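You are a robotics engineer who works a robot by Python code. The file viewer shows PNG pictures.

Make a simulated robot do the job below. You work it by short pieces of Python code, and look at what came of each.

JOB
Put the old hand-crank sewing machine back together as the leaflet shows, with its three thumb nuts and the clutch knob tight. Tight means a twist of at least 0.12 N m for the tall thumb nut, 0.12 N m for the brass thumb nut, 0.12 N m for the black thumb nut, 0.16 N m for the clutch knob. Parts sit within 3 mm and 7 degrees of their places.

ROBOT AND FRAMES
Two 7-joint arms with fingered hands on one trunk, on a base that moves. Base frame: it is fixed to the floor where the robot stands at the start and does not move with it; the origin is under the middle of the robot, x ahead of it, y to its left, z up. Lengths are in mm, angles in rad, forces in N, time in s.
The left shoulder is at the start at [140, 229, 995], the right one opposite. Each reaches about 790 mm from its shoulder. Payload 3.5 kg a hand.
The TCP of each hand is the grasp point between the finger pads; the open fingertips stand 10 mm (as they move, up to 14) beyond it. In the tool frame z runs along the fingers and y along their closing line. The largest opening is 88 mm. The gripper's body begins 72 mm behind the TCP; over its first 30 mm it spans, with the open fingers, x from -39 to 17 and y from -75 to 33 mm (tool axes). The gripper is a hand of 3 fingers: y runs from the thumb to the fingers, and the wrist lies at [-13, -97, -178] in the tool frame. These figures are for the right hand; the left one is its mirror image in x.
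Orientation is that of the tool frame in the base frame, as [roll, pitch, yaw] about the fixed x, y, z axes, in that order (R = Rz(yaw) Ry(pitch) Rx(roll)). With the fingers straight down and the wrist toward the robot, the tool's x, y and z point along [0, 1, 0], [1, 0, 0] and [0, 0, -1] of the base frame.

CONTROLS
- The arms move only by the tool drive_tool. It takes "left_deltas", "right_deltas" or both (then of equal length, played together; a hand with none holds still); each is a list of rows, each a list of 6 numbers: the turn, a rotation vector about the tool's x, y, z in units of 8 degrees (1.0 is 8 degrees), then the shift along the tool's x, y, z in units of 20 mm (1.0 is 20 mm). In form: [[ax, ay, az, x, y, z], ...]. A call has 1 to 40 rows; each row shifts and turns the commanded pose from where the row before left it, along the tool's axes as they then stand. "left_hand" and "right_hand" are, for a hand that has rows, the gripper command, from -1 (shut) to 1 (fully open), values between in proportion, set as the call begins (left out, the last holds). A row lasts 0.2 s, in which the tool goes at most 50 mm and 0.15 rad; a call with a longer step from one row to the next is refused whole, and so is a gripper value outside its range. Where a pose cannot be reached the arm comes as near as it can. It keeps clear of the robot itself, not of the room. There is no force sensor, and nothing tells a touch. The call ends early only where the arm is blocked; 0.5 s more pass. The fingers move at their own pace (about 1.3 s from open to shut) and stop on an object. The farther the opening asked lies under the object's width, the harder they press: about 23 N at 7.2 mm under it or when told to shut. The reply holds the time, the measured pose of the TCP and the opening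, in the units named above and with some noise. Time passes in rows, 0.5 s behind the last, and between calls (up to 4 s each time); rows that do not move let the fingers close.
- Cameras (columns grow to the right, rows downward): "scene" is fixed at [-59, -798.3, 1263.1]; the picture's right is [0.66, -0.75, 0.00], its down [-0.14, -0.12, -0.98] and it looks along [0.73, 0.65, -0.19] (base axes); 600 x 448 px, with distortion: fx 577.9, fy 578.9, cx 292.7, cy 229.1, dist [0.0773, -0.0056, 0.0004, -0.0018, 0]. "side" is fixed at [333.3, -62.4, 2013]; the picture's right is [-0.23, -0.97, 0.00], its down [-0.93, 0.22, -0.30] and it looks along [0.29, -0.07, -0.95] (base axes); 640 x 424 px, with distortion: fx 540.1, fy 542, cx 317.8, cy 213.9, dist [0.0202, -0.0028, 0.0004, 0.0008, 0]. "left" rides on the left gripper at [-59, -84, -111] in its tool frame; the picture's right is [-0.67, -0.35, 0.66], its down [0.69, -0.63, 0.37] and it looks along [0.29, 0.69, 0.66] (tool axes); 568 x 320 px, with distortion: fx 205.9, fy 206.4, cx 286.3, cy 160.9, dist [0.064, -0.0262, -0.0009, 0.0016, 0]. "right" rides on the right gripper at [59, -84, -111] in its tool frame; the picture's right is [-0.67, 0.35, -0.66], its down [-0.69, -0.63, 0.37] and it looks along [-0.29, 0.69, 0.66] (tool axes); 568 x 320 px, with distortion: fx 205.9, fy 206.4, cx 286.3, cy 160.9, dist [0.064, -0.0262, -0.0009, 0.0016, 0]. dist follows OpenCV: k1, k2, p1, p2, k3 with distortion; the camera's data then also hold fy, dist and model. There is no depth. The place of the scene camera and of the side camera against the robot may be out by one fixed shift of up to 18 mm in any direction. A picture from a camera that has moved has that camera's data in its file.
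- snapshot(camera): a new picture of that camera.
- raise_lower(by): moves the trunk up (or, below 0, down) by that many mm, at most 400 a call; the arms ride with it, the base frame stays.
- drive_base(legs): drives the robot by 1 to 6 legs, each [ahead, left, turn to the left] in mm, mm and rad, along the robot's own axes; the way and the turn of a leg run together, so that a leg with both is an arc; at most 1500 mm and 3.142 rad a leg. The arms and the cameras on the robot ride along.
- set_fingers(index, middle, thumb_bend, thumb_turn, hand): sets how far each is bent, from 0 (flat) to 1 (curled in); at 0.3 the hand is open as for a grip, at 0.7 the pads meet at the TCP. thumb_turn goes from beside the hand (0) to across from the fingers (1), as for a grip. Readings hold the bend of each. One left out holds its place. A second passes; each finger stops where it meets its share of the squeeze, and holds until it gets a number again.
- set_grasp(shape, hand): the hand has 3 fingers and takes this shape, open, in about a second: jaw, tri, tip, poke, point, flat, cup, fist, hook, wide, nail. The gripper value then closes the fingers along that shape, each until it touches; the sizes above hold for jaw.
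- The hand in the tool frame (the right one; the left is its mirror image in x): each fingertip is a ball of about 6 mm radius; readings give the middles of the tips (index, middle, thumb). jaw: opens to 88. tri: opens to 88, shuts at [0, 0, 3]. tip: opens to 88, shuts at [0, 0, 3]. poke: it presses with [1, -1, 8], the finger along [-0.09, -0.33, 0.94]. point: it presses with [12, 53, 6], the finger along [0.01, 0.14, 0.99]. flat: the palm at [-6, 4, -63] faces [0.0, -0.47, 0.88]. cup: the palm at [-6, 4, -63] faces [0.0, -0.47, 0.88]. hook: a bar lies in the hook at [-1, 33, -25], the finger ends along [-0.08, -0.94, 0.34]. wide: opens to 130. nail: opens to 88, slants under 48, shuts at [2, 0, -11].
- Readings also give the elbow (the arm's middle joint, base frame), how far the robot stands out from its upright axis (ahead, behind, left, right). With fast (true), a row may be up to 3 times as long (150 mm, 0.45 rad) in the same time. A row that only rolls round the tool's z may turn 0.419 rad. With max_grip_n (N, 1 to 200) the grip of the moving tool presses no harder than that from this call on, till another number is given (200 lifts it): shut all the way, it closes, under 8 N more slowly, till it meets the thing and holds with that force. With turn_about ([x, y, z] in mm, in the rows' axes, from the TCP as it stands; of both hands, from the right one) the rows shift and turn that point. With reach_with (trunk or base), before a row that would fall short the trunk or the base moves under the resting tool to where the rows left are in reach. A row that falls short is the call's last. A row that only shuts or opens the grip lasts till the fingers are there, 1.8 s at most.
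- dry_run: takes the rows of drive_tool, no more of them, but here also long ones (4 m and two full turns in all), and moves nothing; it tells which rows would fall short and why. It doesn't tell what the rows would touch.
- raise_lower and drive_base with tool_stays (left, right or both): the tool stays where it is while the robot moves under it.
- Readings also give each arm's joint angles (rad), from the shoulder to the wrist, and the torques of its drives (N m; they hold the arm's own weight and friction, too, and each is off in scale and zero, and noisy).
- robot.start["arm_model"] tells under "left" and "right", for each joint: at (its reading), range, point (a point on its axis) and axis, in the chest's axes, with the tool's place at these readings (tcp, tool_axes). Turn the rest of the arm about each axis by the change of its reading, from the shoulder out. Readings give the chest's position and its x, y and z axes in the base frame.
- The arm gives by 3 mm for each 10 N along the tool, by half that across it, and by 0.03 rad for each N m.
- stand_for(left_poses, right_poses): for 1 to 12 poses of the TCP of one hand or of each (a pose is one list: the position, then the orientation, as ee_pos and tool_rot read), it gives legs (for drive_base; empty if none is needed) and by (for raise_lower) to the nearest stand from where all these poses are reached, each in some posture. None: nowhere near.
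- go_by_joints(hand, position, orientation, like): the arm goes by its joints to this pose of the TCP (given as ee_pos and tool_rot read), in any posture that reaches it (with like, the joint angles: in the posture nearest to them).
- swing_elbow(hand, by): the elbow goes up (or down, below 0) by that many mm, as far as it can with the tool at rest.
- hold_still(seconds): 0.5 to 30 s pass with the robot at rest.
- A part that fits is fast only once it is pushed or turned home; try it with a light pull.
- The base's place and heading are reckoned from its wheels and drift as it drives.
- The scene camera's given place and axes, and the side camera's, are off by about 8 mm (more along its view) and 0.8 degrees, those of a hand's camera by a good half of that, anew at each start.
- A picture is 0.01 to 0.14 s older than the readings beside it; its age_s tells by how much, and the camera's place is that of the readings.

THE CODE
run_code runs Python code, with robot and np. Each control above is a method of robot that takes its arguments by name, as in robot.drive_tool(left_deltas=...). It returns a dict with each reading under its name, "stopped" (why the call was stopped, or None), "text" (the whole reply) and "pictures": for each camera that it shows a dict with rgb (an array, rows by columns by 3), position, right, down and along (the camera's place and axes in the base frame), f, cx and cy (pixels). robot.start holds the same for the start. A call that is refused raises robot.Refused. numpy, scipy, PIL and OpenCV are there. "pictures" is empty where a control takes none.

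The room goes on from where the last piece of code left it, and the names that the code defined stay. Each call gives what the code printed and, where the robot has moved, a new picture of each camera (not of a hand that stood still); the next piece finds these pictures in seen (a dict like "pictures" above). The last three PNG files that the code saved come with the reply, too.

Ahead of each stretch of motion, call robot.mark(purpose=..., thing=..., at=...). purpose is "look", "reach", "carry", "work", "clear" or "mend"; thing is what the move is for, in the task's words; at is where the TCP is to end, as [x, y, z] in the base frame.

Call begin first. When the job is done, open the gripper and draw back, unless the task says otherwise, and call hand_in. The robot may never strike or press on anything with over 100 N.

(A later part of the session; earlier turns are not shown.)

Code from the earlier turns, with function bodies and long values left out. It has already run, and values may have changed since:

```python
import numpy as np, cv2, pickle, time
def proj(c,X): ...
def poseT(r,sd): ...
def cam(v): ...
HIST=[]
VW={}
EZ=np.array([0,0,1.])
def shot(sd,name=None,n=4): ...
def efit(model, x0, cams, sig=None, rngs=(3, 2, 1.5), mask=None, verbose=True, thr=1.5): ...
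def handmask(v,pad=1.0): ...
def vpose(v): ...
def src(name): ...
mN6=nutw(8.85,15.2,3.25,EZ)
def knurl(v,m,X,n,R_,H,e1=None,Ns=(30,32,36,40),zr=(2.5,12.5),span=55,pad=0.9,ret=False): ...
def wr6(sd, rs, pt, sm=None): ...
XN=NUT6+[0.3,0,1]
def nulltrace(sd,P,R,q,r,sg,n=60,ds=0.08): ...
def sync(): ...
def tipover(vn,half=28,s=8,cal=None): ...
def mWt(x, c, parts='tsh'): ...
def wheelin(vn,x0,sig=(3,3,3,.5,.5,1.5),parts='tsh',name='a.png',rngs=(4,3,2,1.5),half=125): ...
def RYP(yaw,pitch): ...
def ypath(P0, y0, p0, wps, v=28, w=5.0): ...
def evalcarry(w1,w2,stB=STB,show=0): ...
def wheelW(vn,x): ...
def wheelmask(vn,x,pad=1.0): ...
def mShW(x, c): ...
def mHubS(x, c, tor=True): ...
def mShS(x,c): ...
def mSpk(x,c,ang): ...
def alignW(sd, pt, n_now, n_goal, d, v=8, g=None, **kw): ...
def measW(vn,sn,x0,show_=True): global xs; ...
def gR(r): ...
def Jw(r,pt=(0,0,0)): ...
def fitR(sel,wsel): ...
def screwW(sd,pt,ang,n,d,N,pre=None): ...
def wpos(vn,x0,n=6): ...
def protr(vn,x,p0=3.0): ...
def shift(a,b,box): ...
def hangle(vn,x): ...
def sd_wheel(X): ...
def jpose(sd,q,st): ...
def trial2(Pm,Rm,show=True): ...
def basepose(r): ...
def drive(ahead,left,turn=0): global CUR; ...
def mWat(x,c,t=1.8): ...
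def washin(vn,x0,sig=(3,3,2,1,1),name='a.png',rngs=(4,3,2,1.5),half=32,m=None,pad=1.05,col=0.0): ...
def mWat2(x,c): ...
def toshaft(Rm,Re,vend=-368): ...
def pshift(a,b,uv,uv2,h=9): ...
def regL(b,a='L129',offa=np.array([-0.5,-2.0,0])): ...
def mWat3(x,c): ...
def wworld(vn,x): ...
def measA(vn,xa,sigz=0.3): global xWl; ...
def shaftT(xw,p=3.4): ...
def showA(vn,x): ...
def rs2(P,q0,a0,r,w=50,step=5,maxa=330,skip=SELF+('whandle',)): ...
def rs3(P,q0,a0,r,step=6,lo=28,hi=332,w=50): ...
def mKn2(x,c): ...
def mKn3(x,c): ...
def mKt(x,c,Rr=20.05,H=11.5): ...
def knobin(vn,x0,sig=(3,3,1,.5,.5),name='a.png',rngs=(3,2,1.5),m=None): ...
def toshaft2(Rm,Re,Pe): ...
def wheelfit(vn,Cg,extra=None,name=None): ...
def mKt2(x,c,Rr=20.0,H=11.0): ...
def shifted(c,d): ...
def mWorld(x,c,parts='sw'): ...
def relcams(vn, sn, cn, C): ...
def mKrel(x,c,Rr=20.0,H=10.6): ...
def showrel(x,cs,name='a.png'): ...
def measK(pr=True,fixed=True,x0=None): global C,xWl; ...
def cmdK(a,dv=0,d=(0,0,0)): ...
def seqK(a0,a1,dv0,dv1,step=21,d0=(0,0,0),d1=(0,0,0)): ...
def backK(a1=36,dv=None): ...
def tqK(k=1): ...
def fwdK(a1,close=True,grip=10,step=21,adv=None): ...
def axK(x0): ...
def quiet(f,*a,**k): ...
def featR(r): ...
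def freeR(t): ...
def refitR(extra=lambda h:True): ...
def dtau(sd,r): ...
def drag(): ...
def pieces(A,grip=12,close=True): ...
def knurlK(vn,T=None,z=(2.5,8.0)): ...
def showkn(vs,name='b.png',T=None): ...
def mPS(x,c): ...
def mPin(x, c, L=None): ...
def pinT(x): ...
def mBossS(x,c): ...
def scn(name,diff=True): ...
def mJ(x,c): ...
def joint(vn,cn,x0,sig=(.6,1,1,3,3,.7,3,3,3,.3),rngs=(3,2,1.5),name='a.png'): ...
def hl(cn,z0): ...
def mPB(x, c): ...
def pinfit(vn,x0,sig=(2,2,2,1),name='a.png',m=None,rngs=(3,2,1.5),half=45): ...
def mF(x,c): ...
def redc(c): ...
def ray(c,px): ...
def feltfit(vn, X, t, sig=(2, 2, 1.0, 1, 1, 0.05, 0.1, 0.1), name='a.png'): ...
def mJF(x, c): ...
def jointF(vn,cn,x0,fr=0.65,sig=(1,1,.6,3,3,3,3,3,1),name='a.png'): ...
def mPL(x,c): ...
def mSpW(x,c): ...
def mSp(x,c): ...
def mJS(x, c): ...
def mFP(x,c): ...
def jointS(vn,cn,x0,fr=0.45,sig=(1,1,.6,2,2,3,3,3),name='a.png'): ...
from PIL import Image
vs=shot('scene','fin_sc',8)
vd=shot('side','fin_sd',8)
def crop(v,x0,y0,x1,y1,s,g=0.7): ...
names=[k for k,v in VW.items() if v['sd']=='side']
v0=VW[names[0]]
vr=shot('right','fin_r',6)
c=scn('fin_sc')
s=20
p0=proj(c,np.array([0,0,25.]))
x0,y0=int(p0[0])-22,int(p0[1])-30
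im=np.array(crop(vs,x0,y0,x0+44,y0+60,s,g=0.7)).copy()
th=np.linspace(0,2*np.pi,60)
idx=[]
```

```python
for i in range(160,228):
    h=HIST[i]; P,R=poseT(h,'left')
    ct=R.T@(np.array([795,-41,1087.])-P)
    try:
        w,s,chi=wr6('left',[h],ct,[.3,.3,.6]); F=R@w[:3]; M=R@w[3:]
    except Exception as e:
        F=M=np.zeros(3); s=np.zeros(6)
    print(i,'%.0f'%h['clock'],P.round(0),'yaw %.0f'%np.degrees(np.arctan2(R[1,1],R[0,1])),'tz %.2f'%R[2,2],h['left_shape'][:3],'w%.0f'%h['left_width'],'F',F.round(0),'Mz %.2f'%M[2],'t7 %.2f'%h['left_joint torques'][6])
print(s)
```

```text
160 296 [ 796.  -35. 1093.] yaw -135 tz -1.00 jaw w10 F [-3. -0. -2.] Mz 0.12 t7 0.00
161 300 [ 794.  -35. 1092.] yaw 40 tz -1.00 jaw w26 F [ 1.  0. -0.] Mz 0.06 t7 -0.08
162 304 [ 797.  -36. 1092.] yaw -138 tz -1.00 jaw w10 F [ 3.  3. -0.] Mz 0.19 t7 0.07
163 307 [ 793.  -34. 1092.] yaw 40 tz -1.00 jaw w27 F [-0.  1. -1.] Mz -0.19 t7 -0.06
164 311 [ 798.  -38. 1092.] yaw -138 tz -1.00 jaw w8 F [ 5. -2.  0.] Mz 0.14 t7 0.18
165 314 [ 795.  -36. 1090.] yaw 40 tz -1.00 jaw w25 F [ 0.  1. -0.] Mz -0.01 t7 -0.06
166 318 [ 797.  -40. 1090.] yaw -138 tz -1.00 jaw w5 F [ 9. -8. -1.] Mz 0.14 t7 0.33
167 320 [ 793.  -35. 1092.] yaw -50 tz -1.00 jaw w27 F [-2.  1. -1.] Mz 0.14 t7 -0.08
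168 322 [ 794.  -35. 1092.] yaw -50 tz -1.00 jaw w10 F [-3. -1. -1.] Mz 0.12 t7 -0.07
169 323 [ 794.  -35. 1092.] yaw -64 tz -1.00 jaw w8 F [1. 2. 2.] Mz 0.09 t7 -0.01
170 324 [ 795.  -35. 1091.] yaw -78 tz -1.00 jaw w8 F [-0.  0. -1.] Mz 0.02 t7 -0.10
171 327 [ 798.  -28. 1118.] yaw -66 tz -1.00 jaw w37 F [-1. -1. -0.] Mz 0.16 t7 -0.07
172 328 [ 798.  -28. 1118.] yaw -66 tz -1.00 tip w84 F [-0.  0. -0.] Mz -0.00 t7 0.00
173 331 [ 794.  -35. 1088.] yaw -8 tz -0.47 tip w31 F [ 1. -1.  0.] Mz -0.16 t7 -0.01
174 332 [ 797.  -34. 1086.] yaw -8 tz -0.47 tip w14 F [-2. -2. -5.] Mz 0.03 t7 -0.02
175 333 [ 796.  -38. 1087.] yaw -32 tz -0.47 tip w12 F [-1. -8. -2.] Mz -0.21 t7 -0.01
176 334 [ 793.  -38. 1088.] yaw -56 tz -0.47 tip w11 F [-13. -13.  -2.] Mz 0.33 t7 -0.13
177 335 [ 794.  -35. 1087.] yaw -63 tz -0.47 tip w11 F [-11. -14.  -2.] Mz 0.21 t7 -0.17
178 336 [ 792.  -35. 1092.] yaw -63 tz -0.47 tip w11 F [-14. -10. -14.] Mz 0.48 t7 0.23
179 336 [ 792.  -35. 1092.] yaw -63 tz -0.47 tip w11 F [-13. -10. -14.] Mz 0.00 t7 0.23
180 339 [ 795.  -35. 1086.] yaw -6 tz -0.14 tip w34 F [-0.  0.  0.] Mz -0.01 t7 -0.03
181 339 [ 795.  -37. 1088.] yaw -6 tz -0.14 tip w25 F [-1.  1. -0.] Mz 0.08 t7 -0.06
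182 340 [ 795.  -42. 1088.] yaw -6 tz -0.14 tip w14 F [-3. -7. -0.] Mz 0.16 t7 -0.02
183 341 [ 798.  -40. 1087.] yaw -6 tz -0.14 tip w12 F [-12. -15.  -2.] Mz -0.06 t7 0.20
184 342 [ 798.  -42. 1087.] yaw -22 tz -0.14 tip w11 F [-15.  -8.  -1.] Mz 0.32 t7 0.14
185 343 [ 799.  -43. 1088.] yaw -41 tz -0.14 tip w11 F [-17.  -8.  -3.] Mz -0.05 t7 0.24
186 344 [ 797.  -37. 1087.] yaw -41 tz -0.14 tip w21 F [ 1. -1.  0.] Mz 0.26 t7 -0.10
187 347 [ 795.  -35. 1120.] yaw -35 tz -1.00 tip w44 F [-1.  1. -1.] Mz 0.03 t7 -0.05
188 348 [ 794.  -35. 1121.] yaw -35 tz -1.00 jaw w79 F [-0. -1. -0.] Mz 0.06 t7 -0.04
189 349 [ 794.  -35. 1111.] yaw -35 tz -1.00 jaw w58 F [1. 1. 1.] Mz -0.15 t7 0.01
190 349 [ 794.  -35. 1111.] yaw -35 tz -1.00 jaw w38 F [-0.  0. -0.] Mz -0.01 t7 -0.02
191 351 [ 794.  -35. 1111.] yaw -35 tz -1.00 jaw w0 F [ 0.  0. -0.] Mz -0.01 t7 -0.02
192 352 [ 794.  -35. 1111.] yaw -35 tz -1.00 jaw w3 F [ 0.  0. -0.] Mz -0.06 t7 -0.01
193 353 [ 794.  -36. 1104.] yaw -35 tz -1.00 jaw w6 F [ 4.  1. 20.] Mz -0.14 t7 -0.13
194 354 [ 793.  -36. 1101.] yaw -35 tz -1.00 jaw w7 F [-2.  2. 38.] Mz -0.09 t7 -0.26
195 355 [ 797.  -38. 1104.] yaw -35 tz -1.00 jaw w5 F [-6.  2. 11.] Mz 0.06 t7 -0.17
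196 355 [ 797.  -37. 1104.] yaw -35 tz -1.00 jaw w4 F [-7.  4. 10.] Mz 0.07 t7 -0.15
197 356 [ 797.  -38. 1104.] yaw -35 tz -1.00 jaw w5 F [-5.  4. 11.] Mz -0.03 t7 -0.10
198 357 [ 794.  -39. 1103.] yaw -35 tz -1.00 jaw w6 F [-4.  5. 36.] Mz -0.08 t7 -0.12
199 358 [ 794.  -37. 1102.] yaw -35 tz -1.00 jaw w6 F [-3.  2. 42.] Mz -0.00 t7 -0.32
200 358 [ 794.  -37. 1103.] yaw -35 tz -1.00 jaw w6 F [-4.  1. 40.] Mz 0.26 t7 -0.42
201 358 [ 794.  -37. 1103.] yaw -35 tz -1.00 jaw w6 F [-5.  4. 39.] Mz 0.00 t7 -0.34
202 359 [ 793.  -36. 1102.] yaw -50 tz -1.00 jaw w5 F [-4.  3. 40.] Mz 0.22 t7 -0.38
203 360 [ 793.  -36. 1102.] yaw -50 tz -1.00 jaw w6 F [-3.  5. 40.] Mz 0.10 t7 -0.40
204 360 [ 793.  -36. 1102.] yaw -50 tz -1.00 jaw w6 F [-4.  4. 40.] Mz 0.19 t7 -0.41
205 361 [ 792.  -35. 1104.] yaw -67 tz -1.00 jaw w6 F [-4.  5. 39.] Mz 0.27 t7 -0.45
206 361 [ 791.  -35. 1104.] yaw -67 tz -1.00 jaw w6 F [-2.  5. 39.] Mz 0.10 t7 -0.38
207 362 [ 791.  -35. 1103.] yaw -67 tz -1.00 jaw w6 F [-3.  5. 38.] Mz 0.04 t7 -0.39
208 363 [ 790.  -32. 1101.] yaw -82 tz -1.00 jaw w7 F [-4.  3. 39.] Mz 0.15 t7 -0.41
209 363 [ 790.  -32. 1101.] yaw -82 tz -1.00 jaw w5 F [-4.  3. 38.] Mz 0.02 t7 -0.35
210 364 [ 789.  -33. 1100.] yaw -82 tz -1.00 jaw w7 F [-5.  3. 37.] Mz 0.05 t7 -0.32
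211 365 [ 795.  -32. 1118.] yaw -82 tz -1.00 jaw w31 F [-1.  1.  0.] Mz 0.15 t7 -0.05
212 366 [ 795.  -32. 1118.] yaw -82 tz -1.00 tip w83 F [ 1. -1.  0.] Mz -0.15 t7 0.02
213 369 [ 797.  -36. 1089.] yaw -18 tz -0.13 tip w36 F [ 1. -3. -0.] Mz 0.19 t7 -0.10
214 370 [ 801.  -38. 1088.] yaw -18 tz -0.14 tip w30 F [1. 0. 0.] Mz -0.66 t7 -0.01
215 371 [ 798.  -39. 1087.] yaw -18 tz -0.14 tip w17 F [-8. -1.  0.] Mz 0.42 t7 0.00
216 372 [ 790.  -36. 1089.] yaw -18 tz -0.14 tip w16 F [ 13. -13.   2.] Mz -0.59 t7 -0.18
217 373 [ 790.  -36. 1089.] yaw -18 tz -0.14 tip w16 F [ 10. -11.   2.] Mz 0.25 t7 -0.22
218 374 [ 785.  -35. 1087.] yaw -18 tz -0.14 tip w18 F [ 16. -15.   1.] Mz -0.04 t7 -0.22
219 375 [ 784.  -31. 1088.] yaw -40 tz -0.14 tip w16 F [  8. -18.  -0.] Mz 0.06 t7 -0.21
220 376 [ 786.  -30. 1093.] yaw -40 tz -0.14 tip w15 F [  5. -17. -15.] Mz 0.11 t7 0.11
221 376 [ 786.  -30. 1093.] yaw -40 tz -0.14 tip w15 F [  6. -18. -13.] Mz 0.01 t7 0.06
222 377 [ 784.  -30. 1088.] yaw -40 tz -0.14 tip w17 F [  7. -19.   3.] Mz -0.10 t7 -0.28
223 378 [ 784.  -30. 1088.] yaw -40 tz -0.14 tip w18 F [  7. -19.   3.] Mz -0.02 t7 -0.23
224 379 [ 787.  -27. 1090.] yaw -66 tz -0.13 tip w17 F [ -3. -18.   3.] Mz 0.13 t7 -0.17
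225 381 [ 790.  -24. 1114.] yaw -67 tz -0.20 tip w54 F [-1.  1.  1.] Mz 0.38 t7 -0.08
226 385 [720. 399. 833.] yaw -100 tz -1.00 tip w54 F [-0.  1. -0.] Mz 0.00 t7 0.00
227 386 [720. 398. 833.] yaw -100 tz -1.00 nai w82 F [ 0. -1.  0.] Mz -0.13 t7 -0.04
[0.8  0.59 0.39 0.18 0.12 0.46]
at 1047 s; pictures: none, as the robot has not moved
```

```python
L=[(k,v['r']['clock']) for k,v in VW.items() if v['sd']=='left' and 'r' in v and 290<v['r']['clock']<383]
print(L)
print(XN)
for k,t in L:
    v=VW[k]; r=v['r']
    try:
        c=cam(k); c['mask']=handmask(k,0.7); x=efit(mN6,XN,[c],[1.5,1.5,1.5],(4,2,1.5),verbose=False)
        P,R=vpose(k); ctw=x-EZ*7.6; ct=R.T@(ctw-P); w,s,chi=wr6('left',[r],ct,[.12,.12,.12]); F=R@w[:3]
        T=np.array(r['left_fingertips'])@R.T+P-ctw
        f=lambda p:'(r%.1f a%.0f z%.1f)'%(np.hypot(p[0],p[1]),np.degrees(np.arctan2(p[1],p[0])),p[2])
        print(k,'%.0f'%t,r['left_shape'],'yaw%.0f'%np.degrees(np.arctan2(R[1,1],R[0,1])),'w%.0f'%r['left_width'],'i',f(T[0]),'m',f(T[1]),'t',f(T[2]),'F%.0f a%.0f z%.0f'%(np.hypot(F[0],F[1]),np.degrees(np.arctan2(F[1],F[0])),F[2]),r['left_bend'])
    except Exception as e: print(k,'err',e)
```

```text
[('L122', 292.7), ('T0', 293.8), ('T1', 294.9), ('T2', 296.4), ('L123', 300.1), ('E122', 303.8), ('E123', 310.9), ('E124', 317.7), ('L125', 320.3), ('T3', 322.1), ('T4', 323.0), ('T5', 323.8), ('T6', 330.9), ('T7', 332.2), ('T8', 333.3), ('T9', 334.4), ('T10', 335.0), ('T11', 335.7), ('T12', 335.9), ('T13', 338.6), ('T14', 338.6), ('T15', 340.2), ('T16', 340.9), ('T17', 341.8), ('T18', 342.8), ('T19', 349.4), ('T20', 351.1), ('T21', 351.9), ('T22', 353.0), ('T23', 353.9), ('T24', 354.9), ('T25', 354.9), ('T26', 357.5), ('T27', 359.2), ('T28', 360.9), ('T29', 362.8), ('T30', 366.0), ('T31', 369.3), ('T32', 370.7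), ('T33', 372.0), ('T34', 373.0), ('T35', 373.9), ('T36', 374.9), ('T37', 376.5), ('T37b', 376.5), ('T38', 377.9), ('T39', 379.2)]
[ 795.3  -35.6 1095.6]
L122 293 jaw yaw-50 w28 i (r21.3 a-70 z-0.0) m (r21.4 a-31 z0.1) t (r21.8 a131 z0.5) F0 a114 z0 [0.57, 0.57, 0.57, 1.0]
T0 294 jaw yaw-50 w10 i (r13.7 a-74 z0.2) m (r12.2 a-8 z0.6) t (r13.2 a136 z1.0) F1 a-55 z-0 [0.64, 0.66, 0.65, 1.0]
T1 295 jaw yaw-80 w10 i (r11.5 a-114 z1.0) m (r13.6 a-33 z0.9) t (r13.3 a103 z2.7) F2 a-127 z-1 [0.66, 0.67, 0.65, 1.0]
T2 296 jaw yaw-135 w10 i (r11.4 a-170 z0.7) m (r13.4 a-87 z0.6) t (r12.6 a53 z1.8) F2 a-152 z-2 [0.65, 0.67, 0.65, 1.0]
L123 300 jaw yaw40 w26 i (r17.6 a29 z1.5) m (r21.1 a70 z1.3) t (r21.2 a-143 z2.2) F0 a33 z-0 [0.59, 0.58, 0.58, 1.0]
E122 304 jaw yaw-138 w10 i (r11.7 a-146 z0.8) m (r12.3 a-82 z0.7) t (r12.8 a40 z1.2) F4 a22 z0 [0.65, 0.7, 0.65, 1.0]
E123 311 jaw yaw-138 w8 i (r11.7 a-150 z0.6) m (r13.9 a-71 z1.1) t (r12.8 a-6 z2.1) F7 a-23 z0 [0.65, 0.71, 0.66, 1.0]
E124 318 jaw yaw-138 w5 i (r11.8 a-128 z-2.5) m (r15.4 a-71 z0.1) t (r12.7 a-22 z0.3) F13 a-43 z-0 [0.65, 0.71, 0.69, 1.0]
L125 320 jaw yaw-50 w27 i (r18.2 a-76 z0.7) m (r17.6 a-25 z1.3) t (r20.7 a136 z2.1) F0 a-167 z-1 [0.58, 0.59, 0.58, 1.0]
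T3 322 jaw yaw-50 w10 i (r12.7 a-78 z-0.8) m (r13.0 a-9 z0.7) t (r12.4 a137 z1.4) F2 a-158 z-1 [0.65, 0.67, 0.65, 1.0]
T4 323 jaw yaw-64 w8 i (r12.5 a-103 z0.9) m (r12.9 a-12 z1.2) t (r12.8 a133 z2.2) F2 a62 z2 [0.66, 0.69, 0.65, 1.0]
T5 324 jaw yaw-78 w8 i (r11.6 a-119 z0.7) m (r11.6 a-15 z0.6) t (r12.1 a124 z1.1) F1 a135 z-1 [0.66, 0.7, 0.65, 0.99]
T6 331 tip yaw-8 w31 i (r21.2 a-12 z-0.4) m (r39.5 a87 z12.3) t (r23.4 a177 z-1.1) F1 a-57 z0 [0.55, 0.93, 0.56, 1.0]
T7 332 tip yaw-8 w14 i (r11.3 a-28 z2.6) m (r43.2 a85 z10.1) t (r12.8 a174 z-2.2) F3 a-130 z-4 [0.66, 0.95, 0.63, 1.0]
T8 333 tip yaw-32 w12 i (r10.6 a-55 z-0.3) m (r44.6 a60 z14.5) t (r12.5 a171 z0.0) F8 a-103 z-2 [0.68, 1.0, 0.64, 1.0]
T9 334 tip yaw-56 w11 i (r10.7 a-88 z-0.5) m (r45.2 a37 z15.5) t (r12.2 a155 z1.0) F18 a-131 z-2 [0.68, 1.0, 0.64, 1.0]
T10 335 tip yaw-63 w11 i (r11.4 a-90 z-2.4) m (r46.6 a32 z15.8) t (r12.6 a140 z0.7) F17 a-125 z-2 [0.65, 1.0, 0.65, 1.0]
T11 336 tip yaw-63 w11 i (r11.0 a-90 z2.8) m (r46.6 a32 z21.2) t (r12.1 a135 z4.3) F16 a-141 z-14 [0.65, 1.0, 0.65, 1.0]
T12 336 tip yaw-63 w11 i (r11.0 a-90 z2.9) m (r46.7 a32 z21.2) t (r12.1 a135 z4.3) F16 a-143 z-14 [0.65, 1.0, 0.65, 1.0]
T13 339 tip yaw-6 w34 i (r21.4 a-12 z-3.5) m (r41.7 a90 z-5.1) t (r22.8 a177 z-2.7) F1 a145 z0 [0.55, 0.94, 0.54, 1.0]
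T14 339 tip yaw-6 w34 i (r21.4 a-12 z-3.5) m (r41.7 a90 z-5.1) t (r22.8 a177 z-2.7) F1 a145 z0 [0.55, 0.94, 0.54, 1.0]
T15 340 tip yaw-6 w14 i (r10.0 a-46 z0.4) m (r40.6 a90 z-0.9) t (r12.5 a-154 z0.0) F8 a-106 z-0 [0.7, 0.98, 0.63, 1.0]
T16 341 tip yaw-6 w12 i (r10.3 a-40 z1.6) m (r44.5 a83 z0.3) t (r13.1 a-151 z1.0) F20 a-129 z-2 [0.71, 1.0, 0.62, 1.0]
T17 342 tip yaw-22 w11 i (r10.3 a-48 z2.2) m (r45.2 a65 z-0.5) t (r12.6 a-174 z-1.0) F17 a-150 z-1 [0.72, 1.0, 0.61, 1.0]
T18 343 tip yaw-41 w11 i (r10.7 a-60 z2.1) m (r46.5 a43 z0.4) t (r11.8 a169 z0.6) F19 a-156 z-3 [0.72, 1.0, 0.61, 1.0]
T19 349 jaw yaw-35 w38 i (r20.9 a-51 z19.4) m (r24.7 a-18 z19.6) t (r26.9 a147 z19.6) F0 a-47 z-0 [0.57, 0.52, 0.51, 1.0]
T20 351 jaw yaw-35 w0 i (r6.7 a-120 z19.5) m (r7.8 a50 z20.9) t (r7.8 a154 z21.2) F0 a35 z-0 [0.71, 0.71, 0.7, 1.0]
T21 352 jaw yaw-35 w3 i (r9.8 a-89 z19.0) m (r10.4 a24 z20.6) t (r9.2 a152 z21.3) F0 a-15 z-0 [0.66, 0.69, 0.68, 1.0]
T22 353 jaw yaw-35 w6 i (r9.4 a-73 z13.4) m (r11.1 a25 z14.1) t (r7.5 a147 z13.7) F4 a-2 z21 [0.68, 0.7, 0.68, 1.0]
T23 354 jaw yaw-35 w7 i (r9.3 a-76 z11.2) m (r10.6 a21 z14.5) t (r7.3 a149 z13.1) F3 a141 z38 [0.7, 0.71, 0.68, 1.0]
T24 355 jaw yaw-35 w5 i (r9.7 a-79 z12.2) m (r11.5 a9 z14.3) t (r6.1 a146 z14.3) F6 a164 z11 [0.71, 0.71, 0.67, 1.0]
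T25 355 jaw yaw-35 w5 i (r9.7 a-79 z12.3) m (r11.4 a9 z14.4) t (r6.1 a146 z14.4) F6 a164 z11 [0.71, 0.71, 0.67, 1.0]
T26 358 jaw yaw-35 w6 i (r9.5 a-80 z12.5) m (r8.9 a13 z14.1) t (r6.9 a150 z12.4) F5 a146 z42 [0.7, 0.71, 0.68, 1.0]
T27 359 jaw yaw-50 w5 i (r10.0 a-92 z11.9) m (r7.8 a25 z13.6) t (r7.8 a154 z14.3) F6 a132 z40 [0.68, 0.71, 0.68, 1.0]
T28 361 jaw yaw-67 w6 i (r9.9 a-113 z12.3) m (r7.1 a13 z14.0) t (r9.3 a148 z13.3) F6 a121 z39 [0.68, 0.71, 0.68, 1.0]
T29 363 jaw yaw-82 w7 i (r11.7 a-148 z10.7) m (r4.8 a7 z14.5) t (r10.0 a133 z12.7) F5 a141 z39 [0.7, 0.72, 0.68, 1.0]
T30 366 tip yaw-82 w83 i (r45.7 a-82 z28.3) m (r10.5 a47 z66.7) t (r52.0 a98 z27.7) F0 a-81 z-0 [0.3, 0.91, 0.34, 0.97]
T31 369 tip yaw-18 w36 i (r25.4 a-25 z-0.3) m (r40.7 a72 z-1.8) t (r22.1 a168 z-0.2) F3 a-64 z-0 [0.54, 0.93, 0.53, 1.0]
T32 371 tip yaw-18 w17 i (r11.1 a-34 z1.0) m (r44.2 a70 z-1.1) t (r13.6 a179 z-0.7) F7 a-172 z0 [0.71, 0.98, 0.6, 1.0]
T33 372 tip yaw-18 w16 i (r11.5 a-44 z-0.4) m (r47.8 a81 z-0.5) t (r13.1 a170 z0.5) F18 a-47 z2 [0.62, 1.0, 0.64, 1.0]
T34 373 tip yaw-18 w16 i (r11.8 a-45 z-0.6) m (r47.4 a81 z-0.6) t (r12.6 a169 z0.4) F16 a-46 z1 [0.62, 1.0, 0.65, 1.0]
T35 374 tip yaw-18 w18 i (r10.4 a-59 z0.2) m (r48.1 a87 z-1.2) t (r12.7 a166 z1.3) F22 a-43 z1 [0.57, 1.0, 0.66, 1.0]
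T36 375 tip yaw-40 w16 i (r11.7 a-80 z0.0) m (r47.6 a66 z-1.3) t (r13.4 a151 z1.0) F20 a-65 z-0 [0.57, 1.0, 0.67, 1.0]
T37 376 tip yaw-40 w15 i (r11.8 a-76 z3.5) m (r47.9 a65 z4.5) t (r12.8 a144 z4.4) F20 a-73 z-13 [0.56, 1.0, 0.67, 1.0]
T37b 376 tip yaw-40 w15 i (r11.8 a-76 z3.5) m (r47.9 a65 z4.5) t (r12.8 a144 z4.4) F20 a-73 z-13 [0.56, 1.0, 0.67, 1.0]
T38 378 tip yaw-40 w18 i (r10.2 a-85 z0.1) m (r47.6 a67 z-0.6) t (r14.1 a148 z2.5) F20 a-70 z3 [0.56, 1.0, 0.66, 1.0]
T39 379 tip yaw-66 w17 i (r10.5 a-115 z-1.2) m (r47.1 a41 z-0.7) t (r14.9 a122 z2.5) F19 a-96 z3 [0.57, 1.0, 0.66, 1.0]
at 1047 s; pictures: none, as the robot has not moved
```

```python
ks=['C18','C19','C20','C21','C22','C23','C24','C25','C27','C28','C31','fin_sc']
tiles=[]
for k in ks:
    t=np.array(crop(VW[k],372,217,396,253,13,g=0.8)).copy(); cv2.putText(t,k+' %.0f'%VW[k]['r']['clock'],(4,16),0,0.5,(0,255,255),1); tiles.append(t)
Image.fromarray(np.vstack([np.hstack(tiles[:6]),np.hstack(tiles[6:])])).save('a.png')
for k in ks:
    g=VW[k]['f32'].min(2)[222:230,379:390]; g=np.clip(g-np.percentile(g,60),0,None)**2
    print(k,round((g.sum(1)@np.arange(222,230))/g.sum(),2),round((g.sum(0)@np.arange(379,390))/g.sum(),2))
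for k in ['L123','L125','T3','T4','T5','T6','T7','T8','T9','T10','T13','T15','T16','T17','T18','T19','T20','T30','T31','T32','T33','T34','T35','T36','T37','T38','T39']:
    try: print(k,knurl(k,mN6,XN,EZ,8.85,15.2,Ns=(24,28,30,32,36,40)))
    except Exception as e: print(k,'err',e)
```

```text
C18 225.22 381.39
C19 225.56 380.55
C20 227.18 381.48
C21 224.94 383.14
C22 225.17 383.35
C23 225.2 383.44
C24 225.17 383.23
C25 225.17 383.23
C27 225.18 383.24
C28 225.17 383.24
C31 225.6 379.77
fin_sc 225.17 383.22
L123 ([(24, np.float64(0.06), -131), (28, np.float64(0.38), 137), (30, np.float64(0.49), -22), (32, np.float64(0.42), 174), (36, np.float64(0.1), -149), (40, np.float64(0.03), 107)], 210, -102)
L125 ([(24, np.float64(0.01), -30), (28, np.float64(0.31), -52), (30, np.float64(0.36), -6), (32, np.float64(0.27), 54), (36, np.float64(0.1), 171), (40, np.float64(0.03), 29)], 206, 169)
T3 ([(24, np.float64(0.09), -92), (28, np.float64(0.2), -86), (30, np.float64(0.28), -103), (32, np.float64(0.31), -127), (36, np.float64(0.17), 179), (40, np.float64(0.04), -133)], 105, 169)
T4 ([(24, np.float64(0.09), 169), (28, np.float64(0.21), -165), (30, np.float64(0.26), -164), (32, np.float64(0.25), -164), (36, np.float64(0.12), -138), (40, np.float64(0.11), -67)], 100, 155)
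T5 ([(24, np.float64(0.04), -115), (28, np.float64(0.11), -86), (30, np.float64(0.19), -74), (32, np.float64(0.22), -55), (36, np.float64(0.12), -19), (40, np.float64(0.04), 110)], 114, 140)
T6 ([(24, np.float64(0.13), 166), (28, np.float64(0.31), -161), (30, np.float64(0.42), -62), (32, np.float64(0.35), 41), (36, np.float64(0.07), 170), (40, np.float64(0.02), 2)], 248, 128)
T7 ([(24, np.float64(0.08), -176), (28, np.float64(0.36), 160), (30, np.float64(0.54), -73), (32, np.float64(0.52), 55), (36, np.float64(0.16), -53), (40, np.float64(0.08), 100)], 110, 127)
T8 ([(24, np.float64(0.27), 75), (28, np.float64(0.46), 47), (30, np.float64(0.58), -127), (32, np.float64(0.59), 62), (36, np.float64(0.37), 73), (40, np.float64(0.17), 68)], 24, 105)
T9 ([(24, np.float64(0.31), -75), (28, np.float64(0.4), 3), (30, np.float64(0.43), -142), (32, np.float64(0.45), 75), (36, np.float64(0.36), 145), (40, np.float64(0.3), -158)], 13, 81)
T10 ([(24, np.float64(0.15), -143), (28, np.float64(0.04), 26), (30, np.float64(0.04), -150), (32, np.float64(0.09), 56), (36, np.float64(0.07), 17), (40, np.float64(0.03), -72)], 26, 75)
T13 ([(24, np.float64(0.1), 28), (28, np.float64(0.23), -151), (30, np.float64(0.23), -31), (32, np.float64(0.1), 25), (36, np.float64(0.11), -114), (40, np.float64(0.07), -92)], 322, 119)
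T15 ([(24, np.float64(0.12), -30), (28, np.float64(0.13), 141), (30, np.float64(0.13), -127), (32, np.float64(0.07), -11), (36, np.float64(0.07), -35), (40, np.float64(0.09), 136)], 128, 121)
T16 ([(24, np.float64(0.31), -151), (28, np.float64(0.4), 89), (30, np.float64(0.49), -133), (32, np.float64(0.5), 8), (36, np.float64(0.41), -83), (40, np.float64(0.25), -161)], 45, 120)
T17 ([(24, np.float64(0.32), 32), (28, np.float64(0.4), 41), (30, np.float64(0.42), -133), (32, np.float64(0.42), 53), (36, np.float64(0.37), 66), (40, np.float64(0.28), 75)], 26, 103)
T18 ([(24, np.float64(0.3), 136), (28, np.float64(0.34), -35), (30, np.float64(0.35), -122), (32, np.float64(0.34), 152), (36, np.float64(0.28), -20), (40, np.float64(0.18), 173)], 26, 83)
T19 ([(24, np.float64(0.12), 66), (28, np.float64(0.17), 1), (30, np.float64(0.23), 13), (32, np.float64(0.22), 56), (36, np.float64(0.04), 98), (40, np.float64(0.07), 65)], 165, -176)
T20 ([(24, np.float64(0.15), 41), (28, np.float64(0.15), 3), (30, np.float64(0.2), 13), (32, np.float64(0.23), 54), (36, np.float64(0.08), 101), (40, np.float64(0.09), 87)], 164, -176)
T30 ([(24, np.float64(0.08), 77), (28, np.float64(0.17), -131), (30, np.float64(0.31), -32), (32, np.float64(0.31), 56), (36, np.float64(0.21), -154), (40, np.float64(0.07), -159)], 146, 135)
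T31 ([(24, np.float64(0.25), -64), (28, np.float64(0.25), -169), (30, np.float64(0.19), -14), (32, np.float64(0.04), 1), (36, np.float64(0.16), -125), (40, np.float64(0.01), -134)], 325, 106)
T32 ([(24, np.float64(0.11), 80), (28, np.float64(0.15), 70), (30, np.float64(0.17), -130), (32, np.float64(0.18), 25), (36, np.float64(0.2), 2), (40, np.float64(0.14), 38)], 127, 106)
T33 ([(24, np.float64(0.06), -15), (28, np.float64(0.05), 135), (30, np.float64(0.06), -111), (32, np.float64(0.07), 5), (36, np.float64(0.1), -149), (40, np.float64(0.06), 61)], 149, 110)
T34 ([(24, np.float64(0.04), -76), (28, np.float64(0.04), 163), (30, np.float64(0.06), -79), (32, np.float64(0.07), 24), (36, np.float64(0.05), -126), (40, np.float64(0.03), 94)], 144, 110)
T35 ([(24, np.float64(0.09), -141), (28, np.float64(0.04), 51), (30, np.float64(0.05), -171), (32, np.float64(0.07), -95), (36, np.float64(0.04), 48), (40, np.float64(0.04), 87)], 75, 112)
T36 ([(24, np.float64(0.08), -80), (28, np.float64(0.12), 70), (30, np.float64(0.09), -150), (32, np.float64(0.04), -100), (36, np.float64(0.06), -30), (40, np.float64(0.04), 88)], 62, 91)
T37 ([(24, np.float64(0.11), -97), (28, np.float64(0.09), -60), (30, np.float64(0.06), 140), (32, np.float64(0.07), -19), (36, np.float64(0.04), -94), (40, np.float64(0.06), -59)], 90, 90)
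T38 ([(24, np.float64(0.08), -18), (28, np.float64(0.11), -149), (30, np.float64(0.15), -39), (32, np.float64(0.11), 58), (36, np.float64(0.06), -56), (40, np.float64(0.08), -120)], 33, 91)
T39 ([(24, np.float64(0.09), -91), (28, np.float64(0.11), -158), (30, np.float64(0.13), -20), (32, np.float64(0.1), 149), (36, np.float64(0.05), 98), (40, np.float64(0.01), -71)], 32, 65)
at 1047 s; pictures: a.png
```

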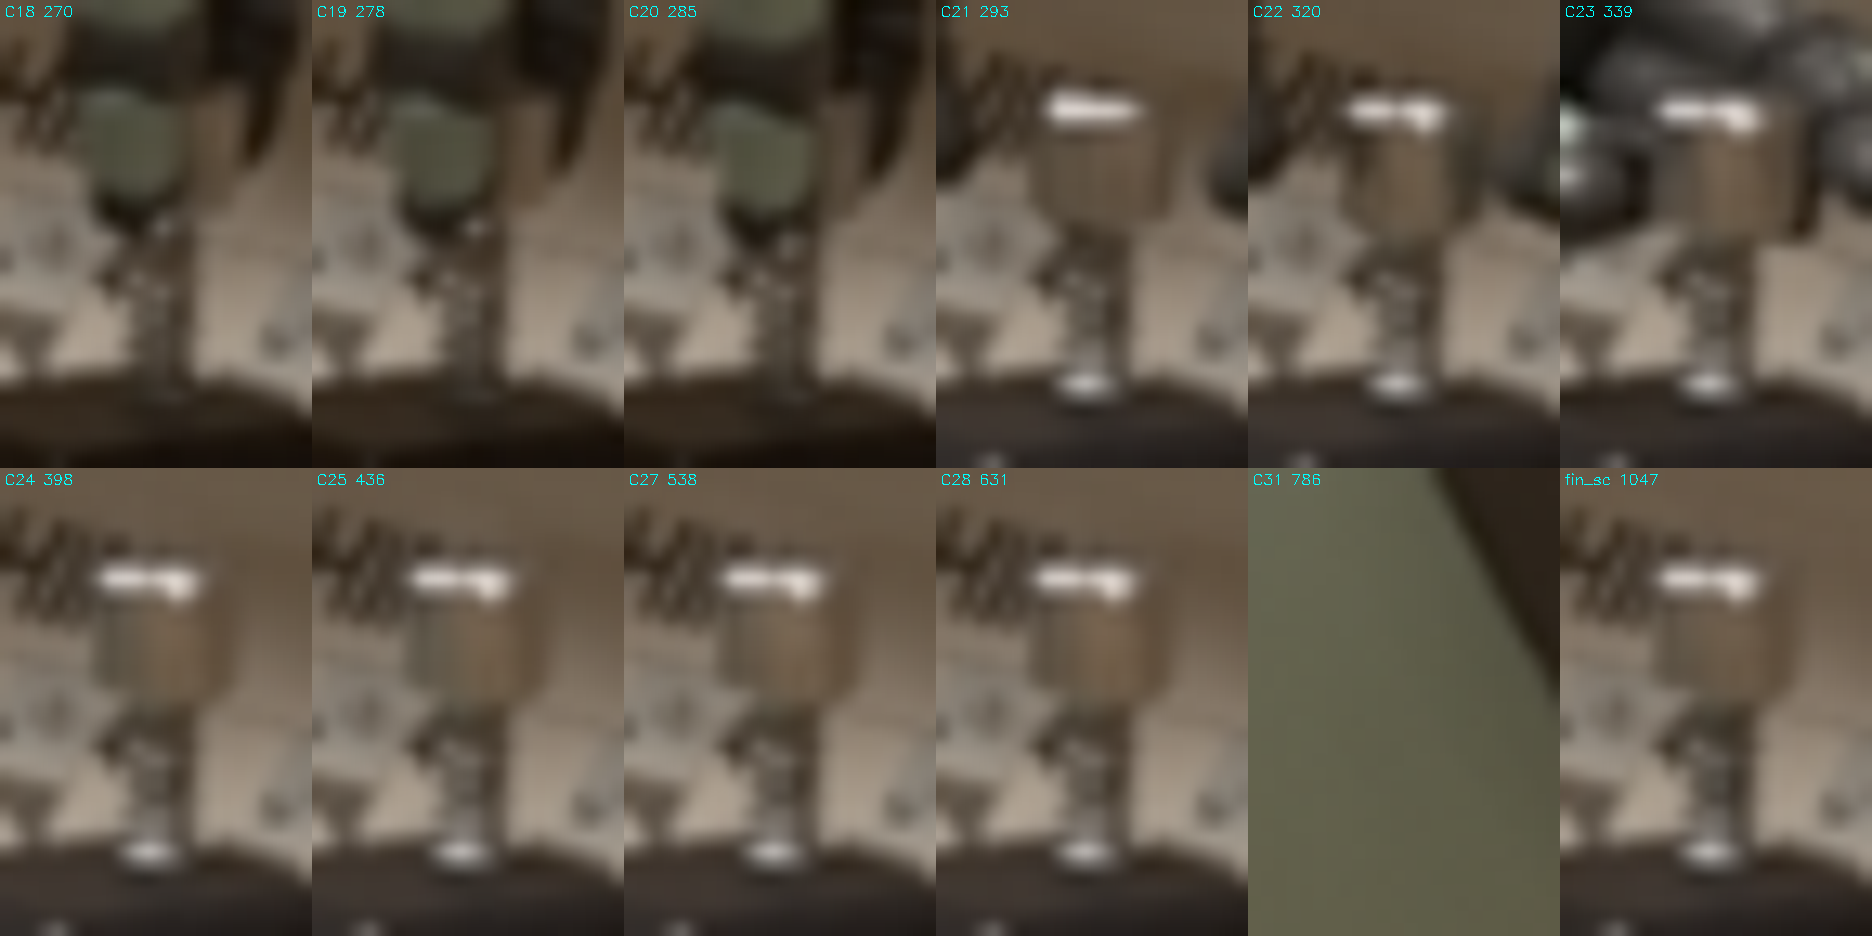

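Request:
hand_in()

```text
Handed in.
```

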